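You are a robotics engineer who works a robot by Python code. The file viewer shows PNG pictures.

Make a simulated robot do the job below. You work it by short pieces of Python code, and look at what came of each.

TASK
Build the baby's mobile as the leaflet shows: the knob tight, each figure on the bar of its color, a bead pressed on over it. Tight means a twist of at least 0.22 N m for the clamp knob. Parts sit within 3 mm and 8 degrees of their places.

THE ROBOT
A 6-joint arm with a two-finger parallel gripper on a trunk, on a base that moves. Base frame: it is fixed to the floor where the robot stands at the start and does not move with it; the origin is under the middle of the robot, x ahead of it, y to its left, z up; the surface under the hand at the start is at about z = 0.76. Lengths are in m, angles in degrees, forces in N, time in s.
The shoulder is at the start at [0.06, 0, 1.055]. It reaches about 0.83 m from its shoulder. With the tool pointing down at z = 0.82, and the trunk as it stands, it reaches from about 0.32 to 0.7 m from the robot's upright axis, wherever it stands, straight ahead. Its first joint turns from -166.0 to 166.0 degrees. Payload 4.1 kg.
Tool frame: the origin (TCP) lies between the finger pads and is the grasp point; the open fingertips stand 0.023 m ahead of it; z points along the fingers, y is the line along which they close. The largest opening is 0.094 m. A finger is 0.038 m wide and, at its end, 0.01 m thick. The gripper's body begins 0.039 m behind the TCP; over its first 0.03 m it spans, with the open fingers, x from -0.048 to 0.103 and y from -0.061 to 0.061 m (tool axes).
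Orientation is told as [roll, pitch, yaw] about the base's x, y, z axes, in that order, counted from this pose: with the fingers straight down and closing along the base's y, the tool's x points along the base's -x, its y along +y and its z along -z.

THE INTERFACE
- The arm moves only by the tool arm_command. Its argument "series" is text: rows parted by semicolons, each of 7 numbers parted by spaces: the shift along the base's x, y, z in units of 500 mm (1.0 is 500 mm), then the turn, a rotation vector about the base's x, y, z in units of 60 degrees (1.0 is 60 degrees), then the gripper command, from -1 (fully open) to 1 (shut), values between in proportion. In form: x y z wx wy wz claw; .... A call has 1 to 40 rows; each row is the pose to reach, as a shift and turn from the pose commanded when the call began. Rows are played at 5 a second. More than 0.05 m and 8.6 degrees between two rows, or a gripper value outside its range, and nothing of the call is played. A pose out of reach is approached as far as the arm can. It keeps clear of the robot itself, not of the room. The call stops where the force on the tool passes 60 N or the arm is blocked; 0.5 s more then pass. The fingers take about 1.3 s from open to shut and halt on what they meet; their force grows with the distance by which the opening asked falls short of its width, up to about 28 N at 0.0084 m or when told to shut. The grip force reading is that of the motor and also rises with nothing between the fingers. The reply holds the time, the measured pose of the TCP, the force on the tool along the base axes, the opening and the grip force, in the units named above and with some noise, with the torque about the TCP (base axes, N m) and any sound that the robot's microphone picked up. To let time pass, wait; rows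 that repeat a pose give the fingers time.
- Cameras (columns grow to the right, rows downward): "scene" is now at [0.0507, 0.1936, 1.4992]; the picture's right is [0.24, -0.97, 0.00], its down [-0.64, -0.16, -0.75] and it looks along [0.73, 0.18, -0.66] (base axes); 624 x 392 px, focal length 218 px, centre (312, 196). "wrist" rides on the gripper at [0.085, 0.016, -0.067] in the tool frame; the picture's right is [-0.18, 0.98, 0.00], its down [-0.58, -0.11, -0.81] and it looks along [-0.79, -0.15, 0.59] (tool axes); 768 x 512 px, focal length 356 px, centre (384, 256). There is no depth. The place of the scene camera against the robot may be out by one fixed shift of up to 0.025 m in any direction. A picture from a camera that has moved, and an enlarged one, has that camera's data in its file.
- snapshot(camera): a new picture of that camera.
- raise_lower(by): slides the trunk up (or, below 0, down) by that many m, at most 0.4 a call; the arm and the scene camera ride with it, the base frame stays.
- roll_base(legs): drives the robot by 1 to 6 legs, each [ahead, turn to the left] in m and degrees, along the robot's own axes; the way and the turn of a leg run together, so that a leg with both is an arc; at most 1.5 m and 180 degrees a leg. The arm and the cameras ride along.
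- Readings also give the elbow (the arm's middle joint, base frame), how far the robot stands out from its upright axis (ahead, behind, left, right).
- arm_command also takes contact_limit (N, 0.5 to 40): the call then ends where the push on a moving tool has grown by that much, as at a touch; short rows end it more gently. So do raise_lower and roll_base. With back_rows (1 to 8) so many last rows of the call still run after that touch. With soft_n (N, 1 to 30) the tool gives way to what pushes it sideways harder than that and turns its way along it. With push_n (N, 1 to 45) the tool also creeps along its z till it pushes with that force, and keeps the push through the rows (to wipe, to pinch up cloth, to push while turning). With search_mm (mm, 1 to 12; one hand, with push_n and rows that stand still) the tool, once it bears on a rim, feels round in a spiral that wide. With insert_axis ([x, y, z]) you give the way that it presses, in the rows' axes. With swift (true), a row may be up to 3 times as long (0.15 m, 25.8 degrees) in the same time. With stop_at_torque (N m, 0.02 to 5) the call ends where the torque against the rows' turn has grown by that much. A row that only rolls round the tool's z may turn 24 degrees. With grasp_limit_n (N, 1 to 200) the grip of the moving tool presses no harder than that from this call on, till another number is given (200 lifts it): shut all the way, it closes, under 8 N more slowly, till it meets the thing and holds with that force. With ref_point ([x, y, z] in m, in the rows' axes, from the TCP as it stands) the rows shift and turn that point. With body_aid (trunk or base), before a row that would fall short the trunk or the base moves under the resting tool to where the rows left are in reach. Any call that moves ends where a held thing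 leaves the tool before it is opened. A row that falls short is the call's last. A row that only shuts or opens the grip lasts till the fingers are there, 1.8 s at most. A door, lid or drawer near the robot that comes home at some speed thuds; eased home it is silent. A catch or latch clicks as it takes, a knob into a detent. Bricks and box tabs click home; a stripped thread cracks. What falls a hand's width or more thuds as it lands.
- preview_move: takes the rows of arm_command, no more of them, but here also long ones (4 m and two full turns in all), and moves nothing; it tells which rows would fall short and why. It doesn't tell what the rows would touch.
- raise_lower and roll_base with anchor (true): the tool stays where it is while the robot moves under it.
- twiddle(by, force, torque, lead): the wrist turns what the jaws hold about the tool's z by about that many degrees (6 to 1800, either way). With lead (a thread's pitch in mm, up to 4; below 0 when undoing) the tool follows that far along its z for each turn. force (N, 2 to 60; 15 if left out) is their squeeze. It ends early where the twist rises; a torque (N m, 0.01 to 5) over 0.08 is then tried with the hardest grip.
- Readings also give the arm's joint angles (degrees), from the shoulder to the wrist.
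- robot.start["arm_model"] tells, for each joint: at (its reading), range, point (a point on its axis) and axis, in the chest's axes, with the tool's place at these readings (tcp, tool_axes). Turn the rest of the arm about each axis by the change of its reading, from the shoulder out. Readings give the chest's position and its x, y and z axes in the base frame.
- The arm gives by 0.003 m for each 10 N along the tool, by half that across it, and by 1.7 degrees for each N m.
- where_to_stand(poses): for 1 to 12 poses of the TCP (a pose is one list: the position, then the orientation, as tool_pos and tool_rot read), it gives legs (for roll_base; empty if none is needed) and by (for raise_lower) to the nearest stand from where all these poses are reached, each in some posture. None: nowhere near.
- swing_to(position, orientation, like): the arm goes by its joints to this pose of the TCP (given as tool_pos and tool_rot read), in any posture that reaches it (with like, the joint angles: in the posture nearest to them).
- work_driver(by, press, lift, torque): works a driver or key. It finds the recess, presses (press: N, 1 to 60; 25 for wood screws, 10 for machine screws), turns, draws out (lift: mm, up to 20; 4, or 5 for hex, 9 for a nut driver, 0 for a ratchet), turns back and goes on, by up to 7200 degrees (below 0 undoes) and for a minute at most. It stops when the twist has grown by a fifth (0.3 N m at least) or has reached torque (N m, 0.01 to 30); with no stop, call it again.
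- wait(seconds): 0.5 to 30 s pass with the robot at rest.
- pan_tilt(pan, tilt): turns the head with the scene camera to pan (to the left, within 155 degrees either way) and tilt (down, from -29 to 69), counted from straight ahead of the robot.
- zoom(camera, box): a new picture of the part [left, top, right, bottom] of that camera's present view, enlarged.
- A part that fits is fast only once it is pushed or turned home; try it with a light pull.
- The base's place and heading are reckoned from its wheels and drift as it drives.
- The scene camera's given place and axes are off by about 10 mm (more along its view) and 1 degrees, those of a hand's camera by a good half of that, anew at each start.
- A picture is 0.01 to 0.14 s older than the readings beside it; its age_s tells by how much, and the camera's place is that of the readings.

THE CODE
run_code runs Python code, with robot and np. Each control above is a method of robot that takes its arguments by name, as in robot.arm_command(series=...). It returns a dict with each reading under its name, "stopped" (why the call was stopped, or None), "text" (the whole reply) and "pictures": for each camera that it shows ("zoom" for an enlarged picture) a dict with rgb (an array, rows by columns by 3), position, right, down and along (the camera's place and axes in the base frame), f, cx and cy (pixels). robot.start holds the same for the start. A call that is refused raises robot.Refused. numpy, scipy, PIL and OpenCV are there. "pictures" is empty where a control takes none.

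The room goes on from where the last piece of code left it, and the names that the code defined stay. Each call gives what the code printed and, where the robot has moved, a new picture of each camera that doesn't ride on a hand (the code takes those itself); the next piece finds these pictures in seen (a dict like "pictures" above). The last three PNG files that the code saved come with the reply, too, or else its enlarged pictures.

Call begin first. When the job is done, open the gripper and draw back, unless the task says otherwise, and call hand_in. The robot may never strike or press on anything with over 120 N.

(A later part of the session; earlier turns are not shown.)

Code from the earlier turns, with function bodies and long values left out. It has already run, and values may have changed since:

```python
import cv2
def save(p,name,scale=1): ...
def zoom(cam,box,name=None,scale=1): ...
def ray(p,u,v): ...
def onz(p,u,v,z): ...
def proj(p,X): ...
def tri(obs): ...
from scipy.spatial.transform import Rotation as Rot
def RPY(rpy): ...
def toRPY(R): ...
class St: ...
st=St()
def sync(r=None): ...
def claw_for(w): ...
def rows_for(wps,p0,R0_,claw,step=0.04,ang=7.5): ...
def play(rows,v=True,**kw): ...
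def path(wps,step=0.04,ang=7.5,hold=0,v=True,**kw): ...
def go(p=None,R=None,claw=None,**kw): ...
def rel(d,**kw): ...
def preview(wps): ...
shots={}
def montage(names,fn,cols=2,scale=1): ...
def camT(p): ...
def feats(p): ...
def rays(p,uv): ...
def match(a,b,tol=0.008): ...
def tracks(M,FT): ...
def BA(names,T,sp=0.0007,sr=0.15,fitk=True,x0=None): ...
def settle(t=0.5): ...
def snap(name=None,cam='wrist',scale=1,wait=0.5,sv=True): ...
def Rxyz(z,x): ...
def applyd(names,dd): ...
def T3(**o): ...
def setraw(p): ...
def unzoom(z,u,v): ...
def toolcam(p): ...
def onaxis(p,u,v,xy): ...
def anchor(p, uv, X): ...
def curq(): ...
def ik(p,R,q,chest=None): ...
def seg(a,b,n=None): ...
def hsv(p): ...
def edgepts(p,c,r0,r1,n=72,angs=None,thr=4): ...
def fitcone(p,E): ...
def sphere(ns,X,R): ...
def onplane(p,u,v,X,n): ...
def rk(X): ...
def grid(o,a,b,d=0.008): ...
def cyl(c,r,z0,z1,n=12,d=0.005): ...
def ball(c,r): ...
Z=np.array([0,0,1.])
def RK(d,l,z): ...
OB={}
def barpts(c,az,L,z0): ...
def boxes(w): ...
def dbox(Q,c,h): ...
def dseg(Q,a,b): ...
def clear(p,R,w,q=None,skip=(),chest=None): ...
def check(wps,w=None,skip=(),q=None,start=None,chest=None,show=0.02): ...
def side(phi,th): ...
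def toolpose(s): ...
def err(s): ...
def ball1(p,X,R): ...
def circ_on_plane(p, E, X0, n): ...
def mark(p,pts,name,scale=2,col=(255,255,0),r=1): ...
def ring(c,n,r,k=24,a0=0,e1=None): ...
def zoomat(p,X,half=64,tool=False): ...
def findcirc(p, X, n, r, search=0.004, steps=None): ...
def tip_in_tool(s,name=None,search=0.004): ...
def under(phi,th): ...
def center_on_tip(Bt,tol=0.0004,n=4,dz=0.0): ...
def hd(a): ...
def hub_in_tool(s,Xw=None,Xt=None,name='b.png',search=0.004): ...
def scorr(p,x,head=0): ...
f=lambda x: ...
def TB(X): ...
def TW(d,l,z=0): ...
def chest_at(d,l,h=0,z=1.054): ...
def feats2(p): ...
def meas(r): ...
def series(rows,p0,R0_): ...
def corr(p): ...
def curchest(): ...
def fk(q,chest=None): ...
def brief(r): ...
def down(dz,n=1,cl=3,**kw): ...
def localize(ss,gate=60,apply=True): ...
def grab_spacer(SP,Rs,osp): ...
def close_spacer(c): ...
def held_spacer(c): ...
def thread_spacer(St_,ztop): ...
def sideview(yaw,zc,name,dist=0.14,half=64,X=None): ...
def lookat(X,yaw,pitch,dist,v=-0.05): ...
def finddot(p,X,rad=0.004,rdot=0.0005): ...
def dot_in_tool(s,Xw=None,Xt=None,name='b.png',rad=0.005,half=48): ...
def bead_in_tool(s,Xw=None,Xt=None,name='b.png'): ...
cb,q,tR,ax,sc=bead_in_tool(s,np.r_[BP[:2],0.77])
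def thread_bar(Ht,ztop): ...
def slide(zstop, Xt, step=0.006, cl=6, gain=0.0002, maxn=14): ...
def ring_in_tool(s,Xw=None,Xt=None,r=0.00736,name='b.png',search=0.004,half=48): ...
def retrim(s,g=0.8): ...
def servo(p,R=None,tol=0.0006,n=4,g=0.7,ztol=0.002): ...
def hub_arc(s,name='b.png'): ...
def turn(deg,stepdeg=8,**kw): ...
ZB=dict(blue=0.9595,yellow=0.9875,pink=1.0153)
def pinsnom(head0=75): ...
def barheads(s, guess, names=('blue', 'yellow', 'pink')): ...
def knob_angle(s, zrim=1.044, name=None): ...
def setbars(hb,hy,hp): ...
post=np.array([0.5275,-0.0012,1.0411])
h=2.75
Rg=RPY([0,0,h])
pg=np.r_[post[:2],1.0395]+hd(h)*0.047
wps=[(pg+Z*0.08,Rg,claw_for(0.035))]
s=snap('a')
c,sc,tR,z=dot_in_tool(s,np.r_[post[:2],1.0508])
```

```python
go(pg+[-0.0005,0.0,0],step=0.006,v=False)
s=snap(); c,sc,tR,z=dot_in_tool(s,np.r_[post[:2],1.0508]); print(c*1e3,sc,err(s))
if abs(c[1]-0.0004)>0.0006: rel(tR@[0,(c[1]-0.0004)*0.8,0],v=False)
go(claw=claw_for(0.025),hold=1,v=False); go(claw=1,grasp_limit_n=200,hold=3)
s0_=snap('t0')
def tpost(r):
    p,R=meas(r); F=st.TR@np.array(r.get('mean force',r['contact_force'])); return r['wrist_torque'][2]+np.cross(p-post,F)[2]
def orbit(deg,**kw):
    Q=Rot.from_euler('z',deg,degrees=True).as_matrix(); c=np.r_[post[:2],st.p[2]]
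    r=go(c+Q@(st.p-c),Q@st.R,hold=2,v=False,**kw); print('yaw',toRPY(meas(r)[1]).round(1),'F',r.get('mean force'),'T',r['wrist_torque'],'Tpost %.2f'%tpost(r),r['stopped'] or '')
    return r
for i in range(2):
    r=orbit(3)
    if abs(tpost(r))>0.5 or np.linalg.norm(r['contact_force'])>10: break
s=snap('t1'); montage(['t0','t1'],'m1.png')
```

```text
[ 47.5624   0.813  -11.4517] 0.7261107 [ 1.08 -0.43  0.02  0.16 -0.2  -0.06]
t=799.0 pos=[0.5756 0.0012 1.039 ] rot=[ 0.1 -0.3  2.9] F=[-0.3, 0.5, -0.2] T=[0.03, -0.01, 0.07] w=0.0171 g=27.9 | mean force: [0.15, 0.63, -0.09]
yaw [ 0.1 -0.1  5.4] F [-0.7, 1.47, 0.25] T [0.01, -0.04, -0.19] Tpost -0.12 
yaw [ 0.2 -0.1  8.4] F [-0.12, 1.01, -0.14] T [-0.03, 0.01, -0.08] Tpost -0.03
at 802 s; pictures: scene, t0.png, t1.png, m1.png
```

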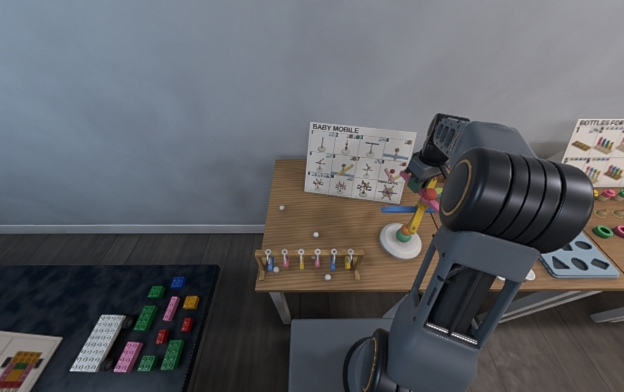

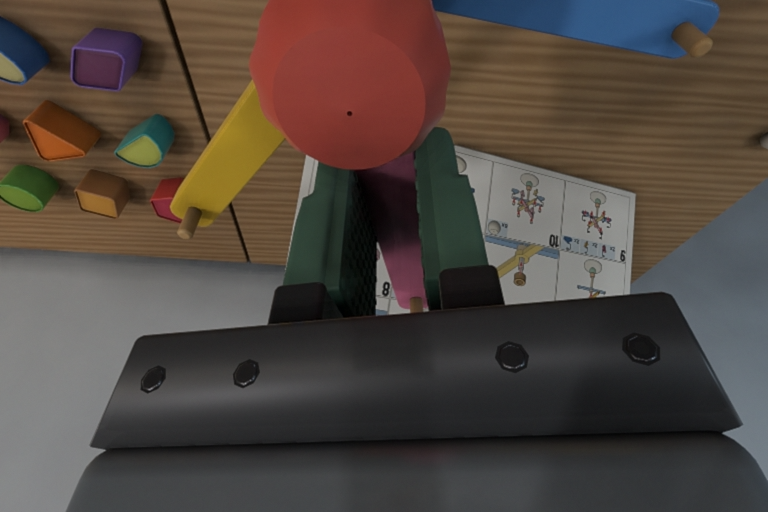

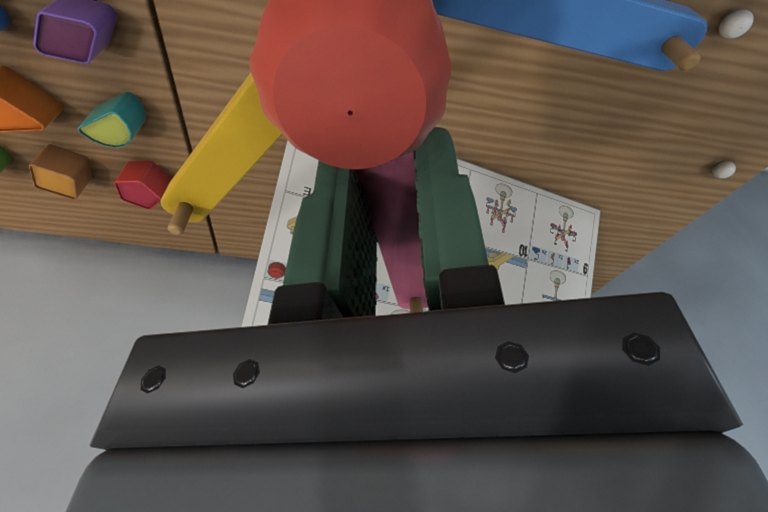

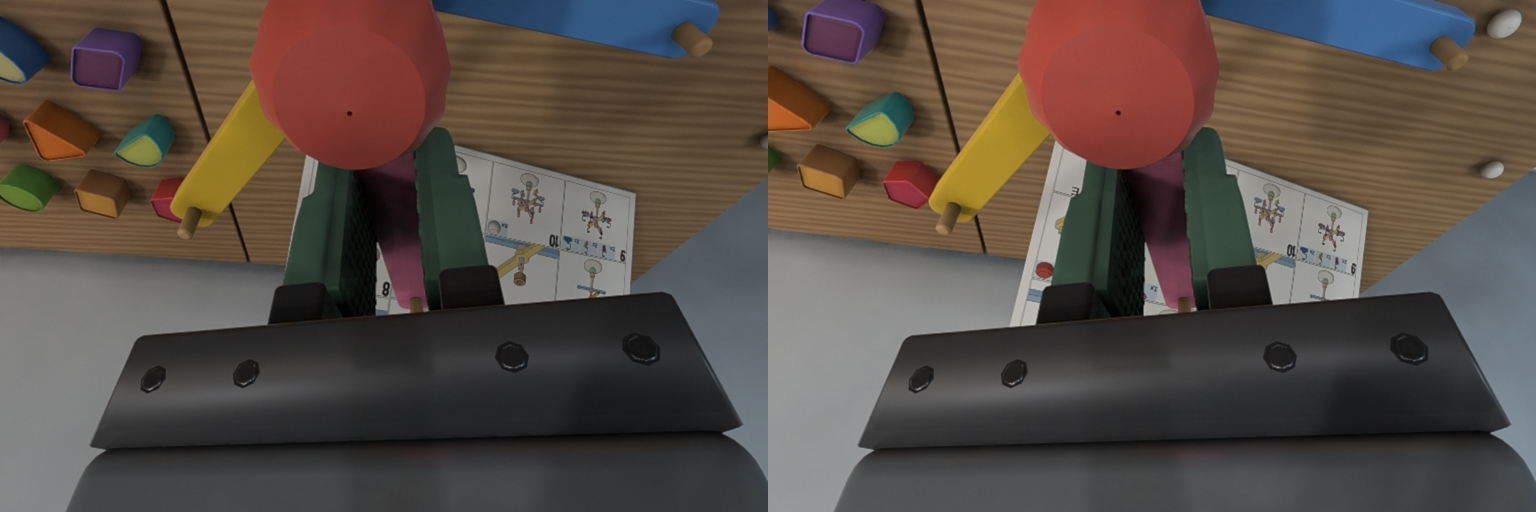

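```python
for i in range(3):
    r=orbit(3)
    if abs(tpost(r))>0.5 or np.linalg.norm(r['contact_force'])>10: break
print(brief(settle(1.0)))
s=snap('t2',sv=False)
go(claw=claw_for(0.04),hold=2); rel(Z*0.05,step=0.012)
def pin_top(p,X,search=0.012):
    # wooden pin's top disc near X (world or tool frame of p)
    c,r,sc=findcirc(p,X,Z,0.0026,search); return c,r,sc
def topview(name,guess):
    path([(np.r_[st.p[:2],1.15],RPY([0,0,-45]),-1),(TW(0.485,0.175,1.20),RPY([0,25,-45]))],v=False); s=snap(name,sv=False); retrim(s,0.7)
    H=hsv(s); out=[]; pts=[]
    for (n,a_,hue),g in zip((('blue',0,152),('yellow',60,34),('pink',120,238)),guess):
        m=((np.abs((H[...,0]-hue+128)%256-128)<9)&(H[...,1]>(170 if n=='yellow' else 70))).astype(np.float32); m=cv2.GaussianBlur(m,(0,0),0.7); best=[]
        for h in np.arange(g-12,g+12,0.1):
            e=hd(h+a_);nn=hd(h+a_+90)
            X=np.array([np.r_[post[:2],ZB[n]+zz]+e*t+nn*u for t in np.r_[np.arange(-0.104,-0.05,0.004),np.arange(0.05,0.104,0.004)] for u in(-0.009,-0.005,0,0.005,0.009) for zz in(0,0.011)])
            d=X-s['position'];zz=d@s['along'];u=384+s['f']*(d@s['right'])/zz-0.5;v=256+s['f']*(d@s['down'])/zz-0.5
            best.append((cv2.remap(m,u[None].astype(np.float32),v[None].astype(np.float32),cv2.INTER_LINEAR).sum(),h))
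        b=np.array(best); h=b[b[:,0]>0.99*b[:,0].max(),1].mean(); out.append(round(float(h),1))
        pts+=[np.r_[post[:2],ZB[n]+0.0235]+hd(h+a_)*k*0.11 for k in(-1,1)]
    mark(s,pts+[np.r_[post[:2],1.051]],'a.png',2,col=(0,255,255),r=2); setbars(*out); return out
print(topview('top3',[74,73,76]))
```

```text
yaw [ 0.1 -0.1 11.5] F [-1.81, 1.11, -3.55] T [0.0, -0.04, -0.19] Tpost -0.12 
yaw [ 0.1  0.  14.5] F [-1.7, -0.11, -1.14] T [0.02, 0.0, -0.19] Tpost -0.18 
yaw [ 0.1  0.1 17.4] F [-0.37, 0.97, -0.06] T [-0.02, 0.04, -0.16] Tpost -0.11 
t=805.2 pos=[0.5744 0.0109 1.0392] rot=[ 0.1  0.  17.4] F=[0.3, 1.6, -0.5] T=[-0.02, 0.05, -0.09] w=0.0171 g=27.8 | mean force: [-0.19, 1.58, 0.17]
t=807.7 pos=[0.5744 0.0109 1.0389] rot=[ 0.1  0.1 18.1] F=[-0.4, -0.2, 0.5] T=[0.0, -0.01, -0.01] w=0.04 g=0.1 | mean force: [-0.01, 0.32, -0.46]
t=809.1 pos=[0.5738 0.0127 1.0896] rot=[ 0.1  0.2 18.1] F=[0.0, 0.3, -0.1] T=[-0.02, -0.02, 0.03] w=0.04 g=0.0
[82.0, 78.2, 77.6]
at 813 s; pictures: scene, a.png
```

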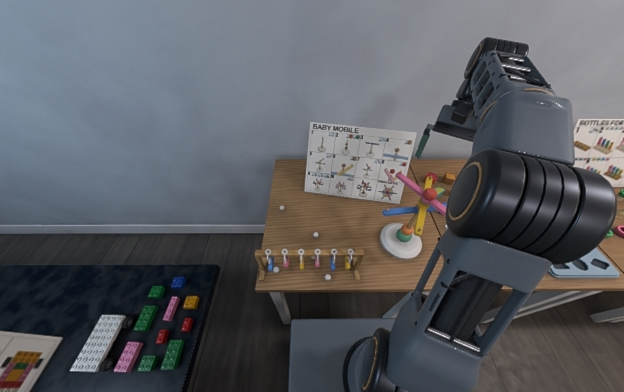

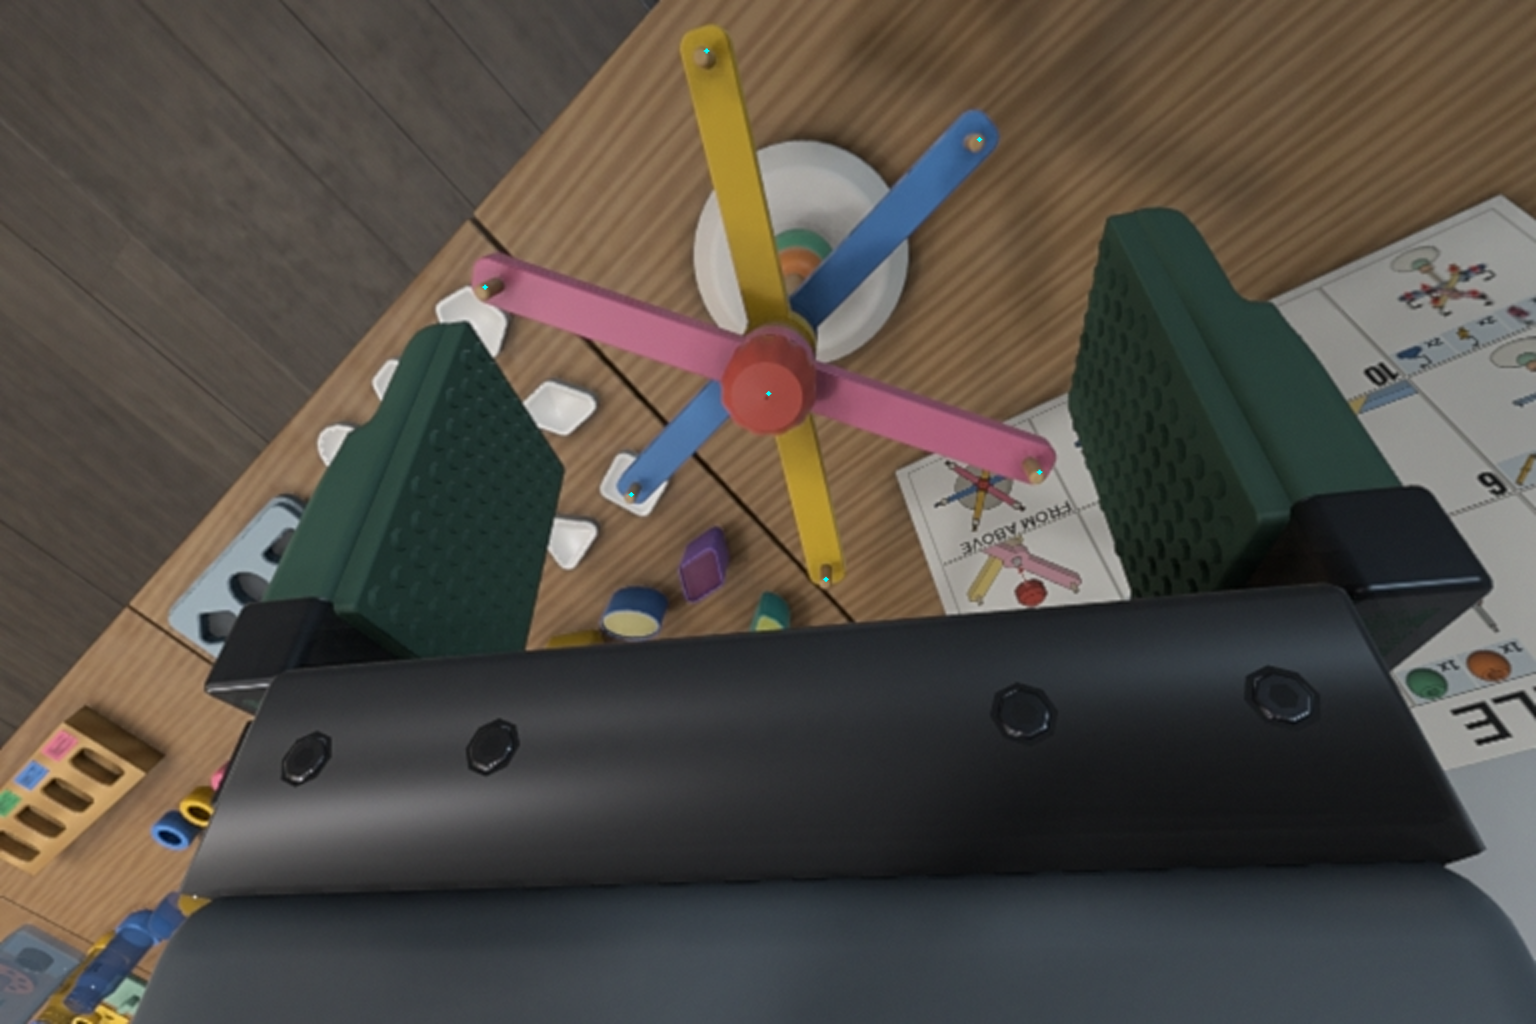

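```python
p_,R_=lookat(np.r_[post[:2],1.03],-70,-30,0.24); print(p_)
wps=[(np.r_[p_[:2],1.14],RPY([0,0,-70])),(p_,R_)]
check(wps,w=0.094,show=0.03); path(wps)
s=snap('sv3'); z=zoomat(s,np.r_[post[:2],1.005],85); shots['svz3']=z
pts=[]
for zz in(1.027,): pts+=ring(np.r_[post[:2],zz],Z,0.017)
pts+=[np.r_[post[:2],zz] for zz in(1.0513,1.056)]
mark(z,pts,'b.png',1.5)
z=zoomat(s,np.r_[post[:2],1.03],43); mark(z,pts,'c.png',1.5)
```

```text
[0.5038 0.1291 1.0517]
[0.504 0.129 1.14 ] q [ 12.  -3. 108.   0.  75.  44.] err 0.0000 jump 6 {}
[0.504 0.129 1.052] q [  1.  -7. 132. -37.  43.  80.] err 0.0000 jump 8 {}
t=814.9 pos=[0.5046 0.1283 1.051 ] rot=[  0.1 -30.1 -69.6] F=[0.1, -0.4, -0.1] T=[-0.01, -0.01, 0.04] w=0.0942 g=0.1
at 815 s; pictures: scene, sv3.png, b.png, c.png
```

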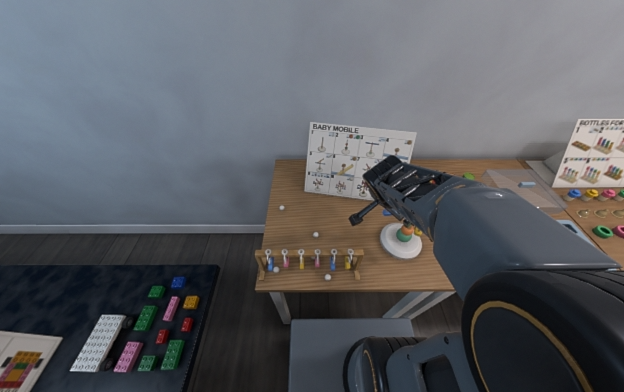

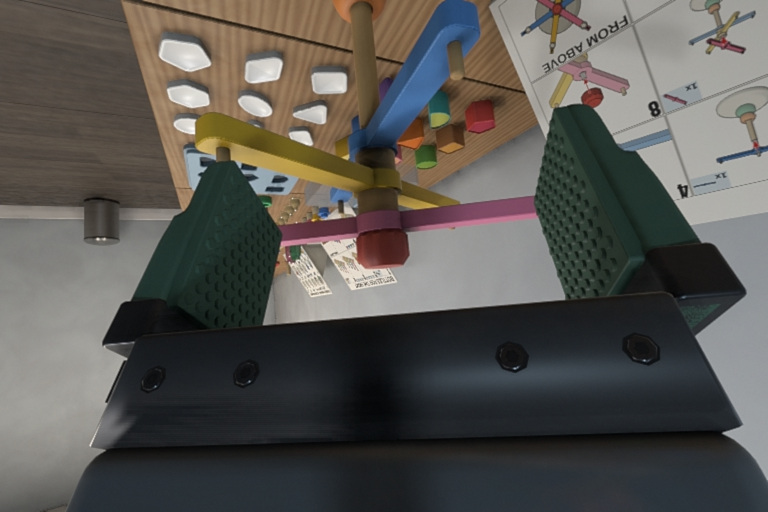

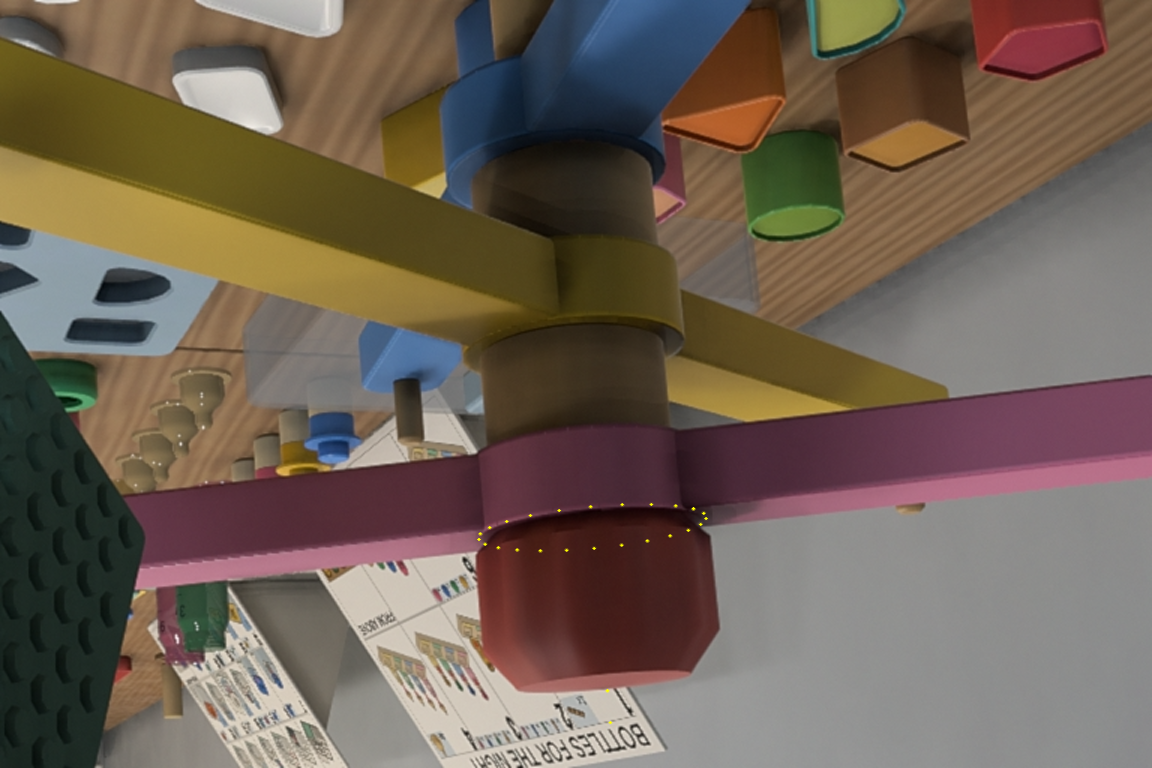

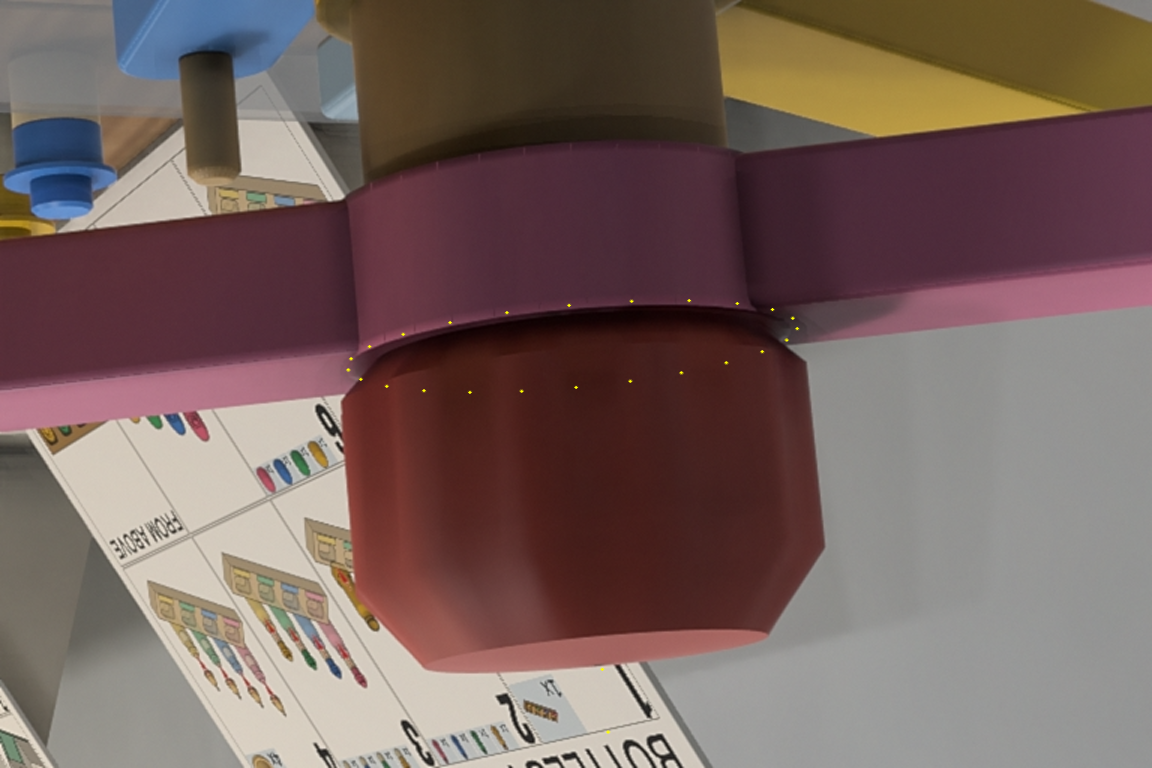

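```python
Rk=RPY([0,0,-10]); pt=np.r_[post[:2],1.0568]
path([(st.p+Z*0.08,RPY([0,0,-60]),claw_for(0.047)),(pt+Z*0.06,Rk)]); s=snap(); retrim(s,0.7)
go(pt+Z*0.01,Rk,step=0.01,v=False); go(pt,step=0.005,v=False); servo(pt,tol=0.0007,ztol=0.0008,n=4)
s=snap();c,sc,tR,z=dot_in_tool(s,np.r_[post[:2],1.051]);print(c*1e3,sc)
go(claw=1,grasp_limit_n=200,hold=4)
rel(-Z*0.0035,hold=2)
def barang(s,guess):
    H=hsv(s); out=[]
    for (n,a_,hue),g in zip((('blue',0,152),('yellow',60,34),('pink',120,238)),guess):
        m=((np.abs((H[...,0]-hue+128)%256-128)<9)&(H[...,1]>(170 if n=='yellow' else 70))).astype(np.float32); m=cv2.GaussianBlur(m,(0,0),0.7); best=[]
        for h in np.arange(g-20,g+20,0.2):
            e=hd(h+a_);nn=hd(h+a_+90)
            X=np.array([np.r_[post[:2],ZB[n]+zz]+e*t+nn*u for t in np.r_[np.arange(-0.104,-0.03,0.004),np.arange(0.03,0.104,0.004)] for u in(-0.009,-0.005,0,0.005,0.009) for zz in(0,0.011)])
            d=X-s['position'];zz=d@s['along'];u=384+s['f']*(d@s['right'])/zz-0.5;v=256+s['f']*(d@s['down'])/zz-0.5
            best.append((cv2.remap(m,u[None].astype(np.float32),v[None].astype(np.float32),cv2.INTER_LINEAR).sum(),h))
        b=np.array(best); out.append(round(float(b[b[:,0]>0.99*b[:,0].max(),1].mean()),1))
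    return out
s=snap('t0',wait=0); print(barang(s,[80,78,77]))
for i in range(6):
    r=turn(-8,stepdeg=4,stop_at_torque=0.3,v=False); s=snap(wait=0)
    print(toRPY(meas(r)[1]).round(1),meas(r)[0],r['contact_force'],r['wrist_torque'],barang(s,[78,76,74]),r['stopped'] or '')
    if r['stopped'] or r['wrist_torque'][2]>0.27: break
s=snap('t1')
```

```text
t=818.2 pos=[ 0.529  -0.0021  1.1177] rot=[ 0.4  0.  -9.8] F=[-0.5, -0.5, 0.2] T=[0.02, 0.01, 0.0] w=0.047 g=0.1
servo err [0.95 0.54 0.62]
servo err [-0.05 -0.34  1.29]
servo err [-0.04 -0.35 -0.05]
[ 0.2942 -1.7518  5.7969] 0.2645054
t=825.5 pos=[ 0.5276 -0.0011  1.0558] rot=[ -0.2   0.  -10. ] F=[0.7, -4.6, 1.3] T=[0.05, -0.05, 0.01] w=0.0341 g=27.4 | mean force: [0.07, -2.91, 0.12]
t=826.2 pos=[ 0.5278 -0.0014  1.0556] rot=[-0.2  0.  -9.9] F=[-0.5, -6.2, 7.0] T=[0.09, 0.09, 0.03] w=0.0341 g=28.0 | mean force: [-0.75, -4.6, 6.63]
[82.2, 73.8, 74.6]
[ -0.3  -0.1 -17.1] [ 0.5261 -0.0012  1.0567] [-4.7, -0.3, 9.5] [0.04, 0.06, 0.17] [77.6, 73.9, 75.3] 
[ -0.3  -0.1 -25. ] [0.5265 0.0002 1.0569] [-1.6, 0.3, 7.0] [0.08, 0.03, 0.26] [75.6, 76.4, 71.9] 
[ -0.3  -0.1 -33.2] [0.5265 0.0002 1.0568] [-2.9, 1.1, 3.6] [-0.03, 0.08, 0.23] [75.1, 72.8, 70.2] 
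[ -0.3   0.  -41. ] [0.5265 0.0002 1.0568] [-0.6, -0.4, 7.5] [-0.01, 0.15, 0.3] [74.4, 70.0, 67.3]
at 830 s; pictures: scene, b.png, t0.png, t1.png
```

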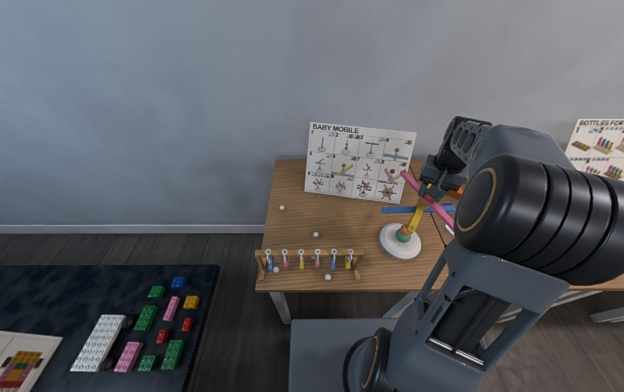

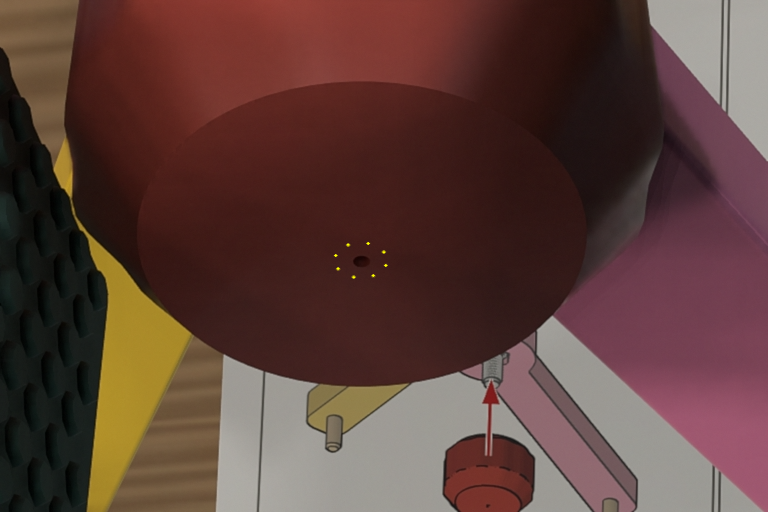

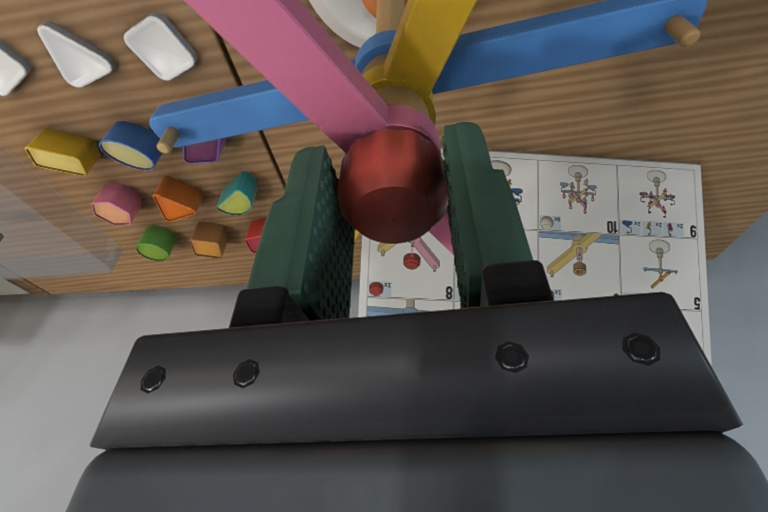

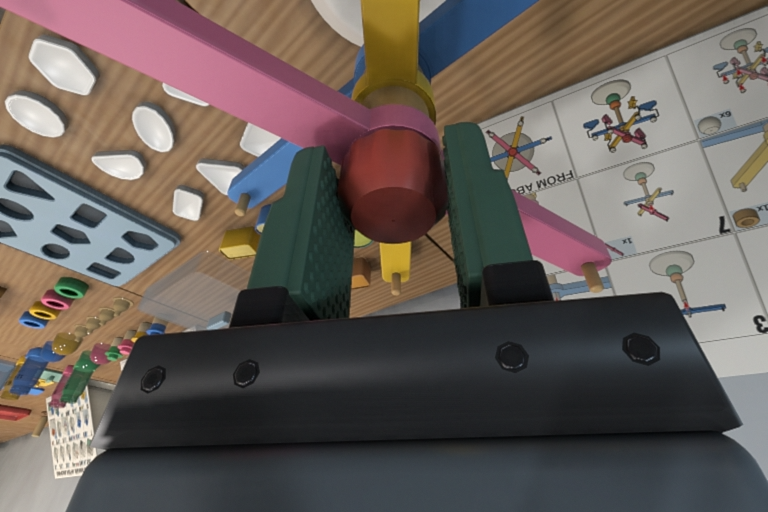

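```python
r=play([(st.p.copy(),st.R,st.claw)]*4,push_n=20)
for i in range(7):
    r=turn(-6,stepdeg=3,push_n=20,v=False); s=snap(wait=0)
    print(toRPY(meas(r)[1]).round(1),meas(r)[0],r['contact_force'],r['wrist_torque'],barang(s,[72,68,66]),brief(r).split('g=')[1])
    if r['stopped'] or r['wrist_torque'][2]>0.39 or meas(r)[0][2]<1.052: break
s=snap('t2',wait=0)
```

```text
t=830.6 pos=[0.5263 0.0001 1.0566] rot=[  0.   -0.4 -41.6] F=[-1.0, 0.1, 18.6] T=[0.02, 0.03, 0.15] w=0.0341 g=28.1 | mean force: [-0.5, 0.35, 16.24]
[  0.   -0.2 -47.1] [0.5275 0.     1.0551] [-0.9, 1.2, 19.3] [0.05, 0.01, 0.31] [74.7, 69.5, 66.9] 28.3
[  0.   -0.3 -53.4] [0.5281 0.0002 1.0525] [-2.2, -0.1, 13.2] [-0.03, 0.01, 0.3] [74.2, 69.0, 64.6] 28.1
[ -0.1  -0.2 -59. ] [0.5272 0.0005 1.0514] [-1.0, -3.0, 15.2] [0.04, 0.04, 0.44] [71.8, 68.2, 63.4] 28.8
at 833 s; pictures: scene, t2.png
```

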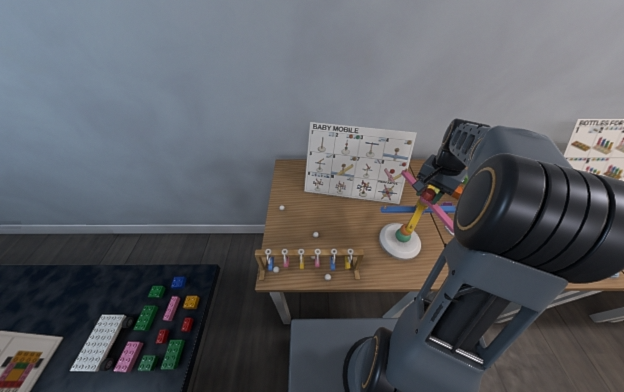

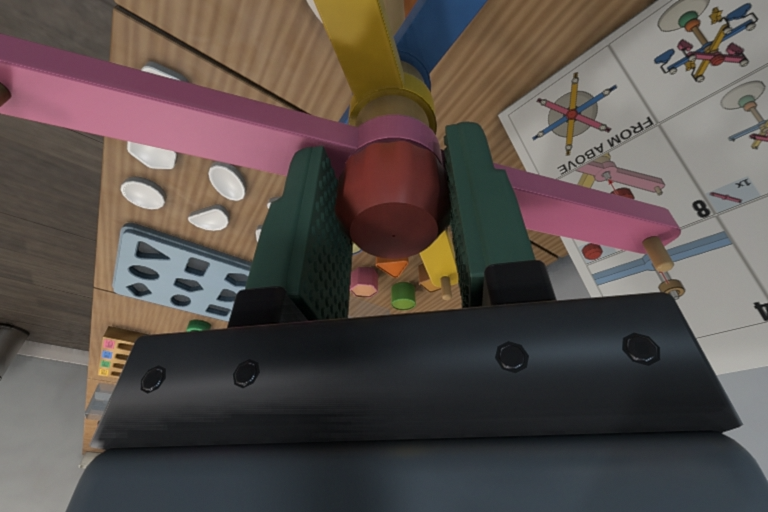

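```python
rel(Z*0.003,v=False); go(claw=claw_for(0.05),hold=2); rel(Z*0.05,step=0.012)
heads=topview('top4',[72,68,63]); print(heads)
s=shots['top4']; c,sc,tR,z=dot_in_tool(s,np.r_[post[:2],1.0508]); print(toolpose(s)[0]+tR@c)
shots['footC']=zoomat(s,np.r_[post[:2],0.78],64)
def facet(p,c,zr,R=0.075,name=None):
    A=np.arange(0,360,0.5);out=[]
    X=np.r_[c[:2],zr]
    for a_ in A:
        A_,B_=proj(p,X+hd(a_)*(R-0.006)),proj(p,X+hd(a_)*(R+0.006)); v=B_-A_
        if min(*A_,*B_)<3 or max(A_[0],B_[0])>765 or max(A_[1],B_[1])>509: continue
        E=edgepts(p,A_,0,np.linalg.norm(v),angs=[np.degrees(np.arctan2(v[1],v[0]))],thr=8)
        if len(E): Q=onz(p,*E[0],zr)-X; out.append((np.degrees(np.arctan2(Q[1],Q[0]))%360,np.hypot(Q[0],Q[1])*1e3))
    return np.array(out)
import matplotlib; matplotlib.use('Agg'); import matplotlib.pyplot as plt
fig,ax=plt.subplots(3,1,figsize=(14,10))
for a_,n in zip(ax,('pz7','pz10','footC')):
    o=facet(shots[n],post,0.776); a_.plot(o[:,0],o[:,1],'.'); a_.set_title(n); a_.set_xlim(0,360); a_.grid()
plt.savefig('c.png'); save(shots['footC'],'b.png')
```

```text
t=835.0 pos=[0.5272 0.0005 1.0514] rot=[ -0.2  -0.1 -59.1] F=[0.1, 0.7, 0.4] T=[-0.01, 0.01, 0.01] w=0.0497 g=0.1 | mean force: [0.08, -0.33, 0.02]
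t=836.4 pos=[ 0.5278 -0.0006  1.0966] rot=[  0.   -0.3 -59.7] F=[-0.1, 0.6, -0.3] T=[0.02, 0.03, 0.0] w=0.0497 g=0.1
[76.5, 70.2, 66.0]
[0.528  0.001  1.0508]
Traceback (most recent call last):
  File "code117", line 14, in <module>
    import matplotlib; matplotlib.use('Agg'); import matplotlib.pyplot as plt
    ^^^^^^^^^^^^^^^^^
ModuleNotFoundError: No module named 'matplotlib'
at 839 s; pictures: scene, a.png, b.png
```

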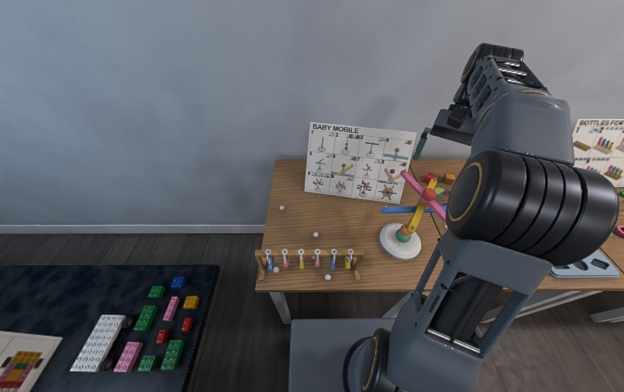

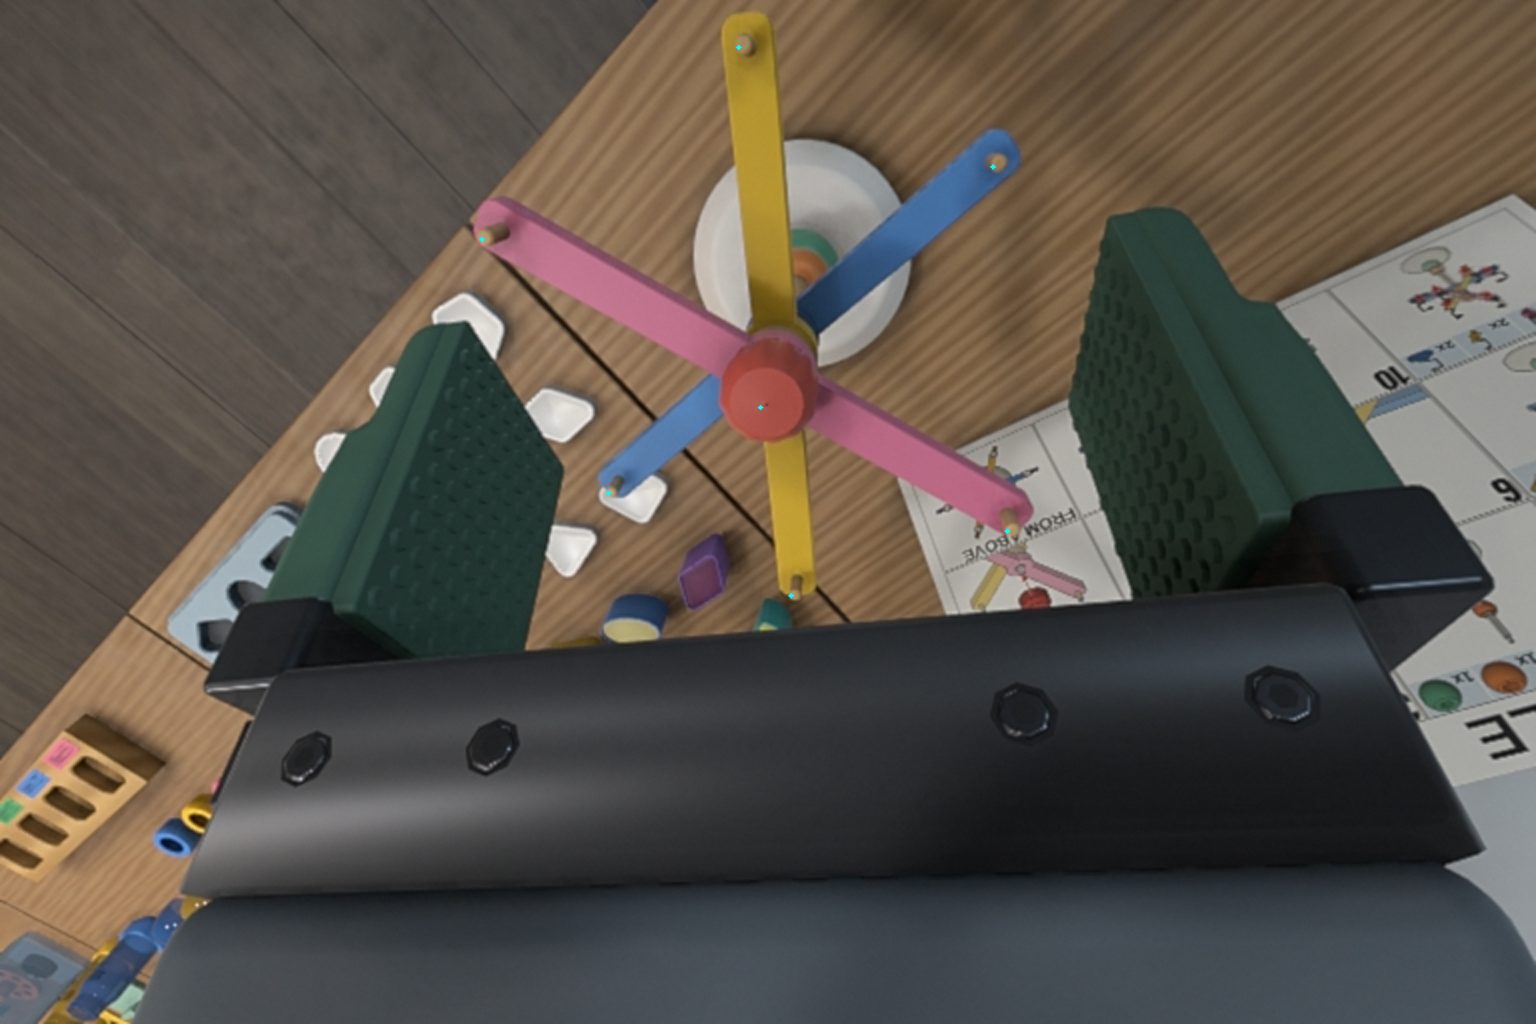

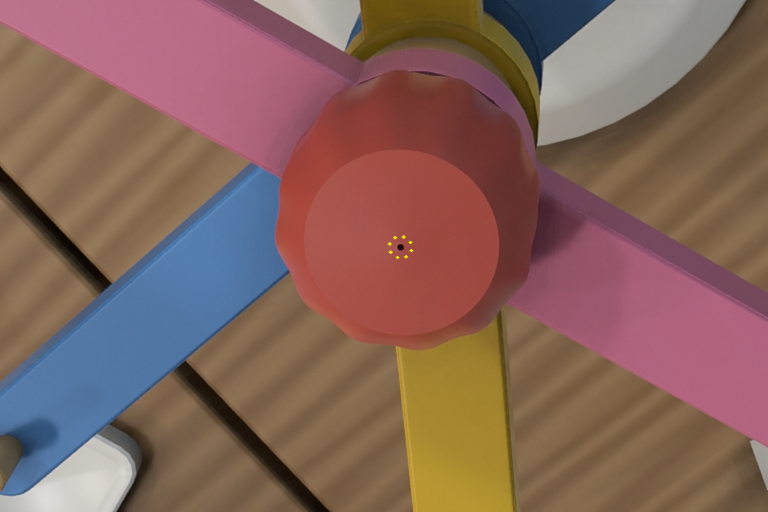

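```python
post0=np.array([0.5272,-0.0015,1.0411]); post=np.array([0.528,0.0005,1.0411])
def plot(series_,name,w=1500,h=260):
    ims=[]
    for t,x,y,yl in series_:
        im=np.full((h,w,3),255,np.uint8); x0,x1=0,360
        for g in range(0,361,15): cv2.line(im,(int(g/360*w),0),(int(g/360*w),h),(220,220,220),1); cv2.putText(im,str(g),(int(g/360*w),h-4),0,0.35,(0,0,0))
        for a_,b_ in zip(x,y): cv2.circle(im,(int(a_/360*w),int(h-(b_-yl[0])/(yl[1]-yl[0])*h)),1,(200,0,0),-1)
        cv2.putText(im,t,(5,15),0,0.5,(0,0,200)); ims.append(im)
    save(np.vstack(ims),name)
from scipy.ndimage import median_filter
ser=[];FO={}
for n,c in(('pz7',post0),('pz10',post0),('footC',post)):
    o=facet(shots[n],c,0.776); FO[n]=o; m=np.median(o[:,1]); ser.append((f'{n} {m:.1f}',o[:,0],o[:,1]-m,(-2.5,2.5)))
plot(ser,'c.png'); save(shots['footC'],'b.png')
```

```text
at 839 s; pictures: c.png, b.png
```

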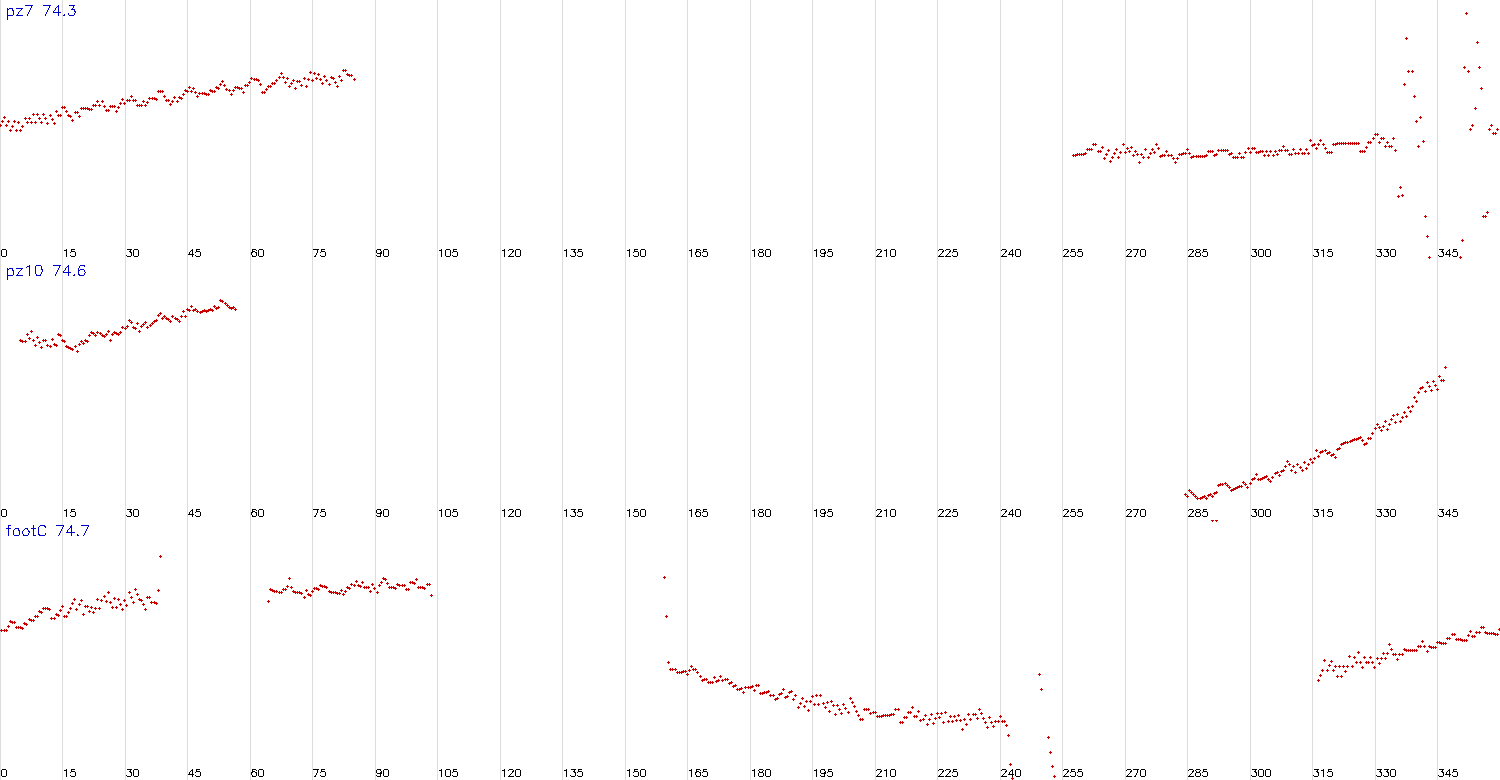

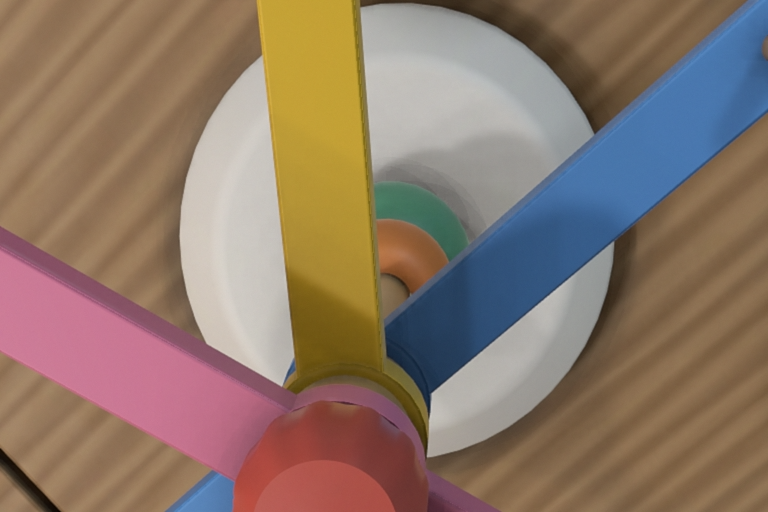

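```python
import inspect
s=snap('now1')
print(type(s), s.keys() if hasattr(s,'keys') else None)
r=robot.snapshot(camera='scene')
from PIL import Image
im=Image.fromarray(r['pictures']['scene']['rgb']).resize((1248,784),Image.LANCZOS); im.save('scene.png')
print(r['text'])
import os
print(sorted(os.listdir('.'))[:300])
print(st.p,toRPY(st.R),st.TR,st.Tt)
```

```text
<class 'dict'> dict_keys(['position', 'right', 'down', 'along', 'f', 'cx', 'cy', 'age_s', 'rgb', 'tp', 'tR', 'cp', 'cR', 'w', 'raw'])
taken
['.link', '.mark', '.new', '.shown', 'a.png', 'b.png', 'b1.png', 'b2.png', 'b6a.png', 'b6b.png', 'c.png', 'closed.png', 'g1.png', 'g2.png', 'g3.png', 'k1.png', 'k2.png', 'l1.png', 'l2.png', 'm1.png', 'm2.png', 'm3.png', 'now.json', 'now1.png', 'pics', 'pk1.png', 'printed.txt', 's1.png', 'sA.png', 'sB.png', 'sC.png', 'scene.png', 'sv1.png', 'sv2.png', 'sv3.png', 't0.png', 't1.png', 't2.png', 'top1.png', 'top2.png', 'w1.png', 'w10.png', 'w11.png', 'w12.png', 'w2.png', 'w3.png', 'w4.png', 'w5.png', 'w6.png', 'w7.png', 'w8.png', 'w9.png', 'y1.png']
[0.5152 0.0445 1.1945] [ -0.1658  24.9394 -45.602 ] [[ 0.9999 -0.0118  0.    ]
 [ 0.0118  0.9999  0.    ]
 [ 0.      0.      1.    ]] [0.0045 0.0041 0.    ]
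at 839 s; pictures: scene, now1.png, scene.png
```

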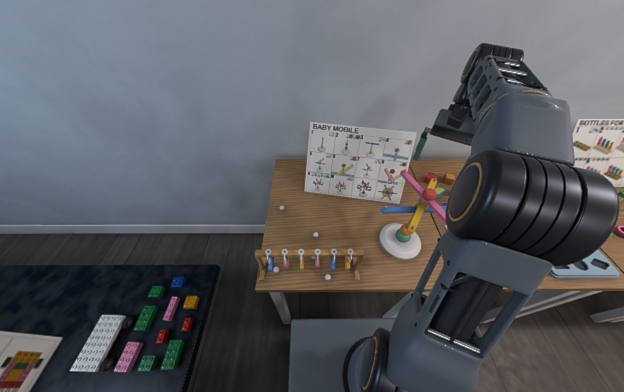

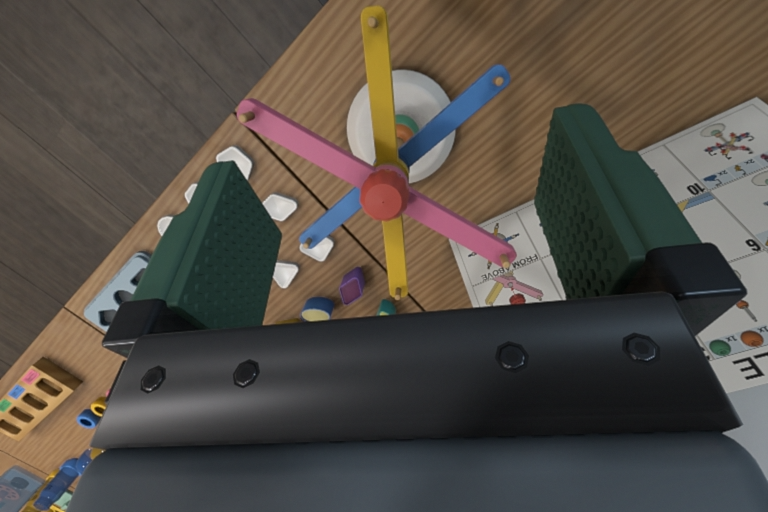

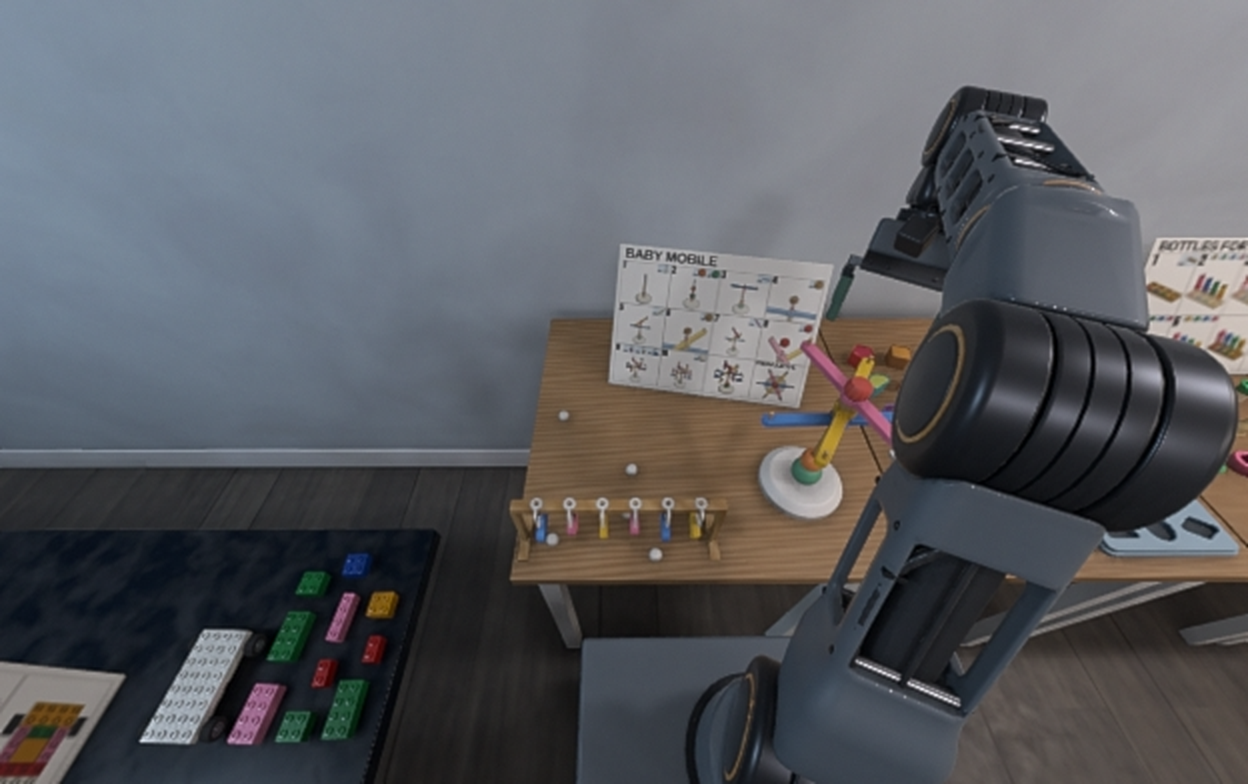

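View /l1.png

```text
The path /l1.png does not exist. Please provide a valid path.
```

```python
print(os.getcwd())
for n in ['l1.png','l2.png']:
    im=Image.open(n); print(n,im.size); im.save('re_'+n)
print(list(shots.keys()))
print(os.listdir('pics')[:20])
```

```text
/workdir/runs/start0
l1.png (768, 512)
l2.png (768, 512)
['w1', 'w2', 'w3', 'w4', 'w5', 'w6', 'w7', 'w8', 'w9', 'w10', 'w11', 'w12', 's1', 'closed', 'p0', 'pz0', 'p1', 'pz1', 'p2', 'pz2', 'p3', 'pz3', 'p4', 'pz4', 'p5', 'pz5', 'p6', 'pz6', 'p7', 'pz7', 'p8', 'pz8', 'p9', 'pz9', 'p10', 'pz10', 'g1', 'g2', 'g3', 'a', 'b1', 'bz1', 'b2', 'bz2', 'sA', 'sB', 'sC', 'l1', 'l2', 'spz1', 'sv1', 'svz1', 'k1', 'kz1', 'k2', 'kz2', 'kz3', 'b6a', 'b6z1', 'b6b', 'b6z2', 'y1', 'yz1', 'pk1', 'pkz1', 'sv2', 'svz2', 'top1', 'top2', 'top2z', 'kn0', 't0', 't1', 't2', 'top3', 'sv3', 'svz3', 'top4', 'footC', 'now1']
['115_wrist.png', '001_scene.png', '103_wrist.json', '879_wrist.json', '277_zoom.json', '511_scene.json', '269_wrist.png', '947_wrist.png', '583_zoom.json', '173_wrist.png', '618_zoom.json', '087_wrist.png', '462_wrist.png', '759_wrist.png', '993_wrist.json', '125_wrist.png', '1085_wrist.png', '298_wrist.png', '1113_zoom.png', '1026_wrist.json']
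at 839 s; pictures: re_l1.png, re_l2.png
```

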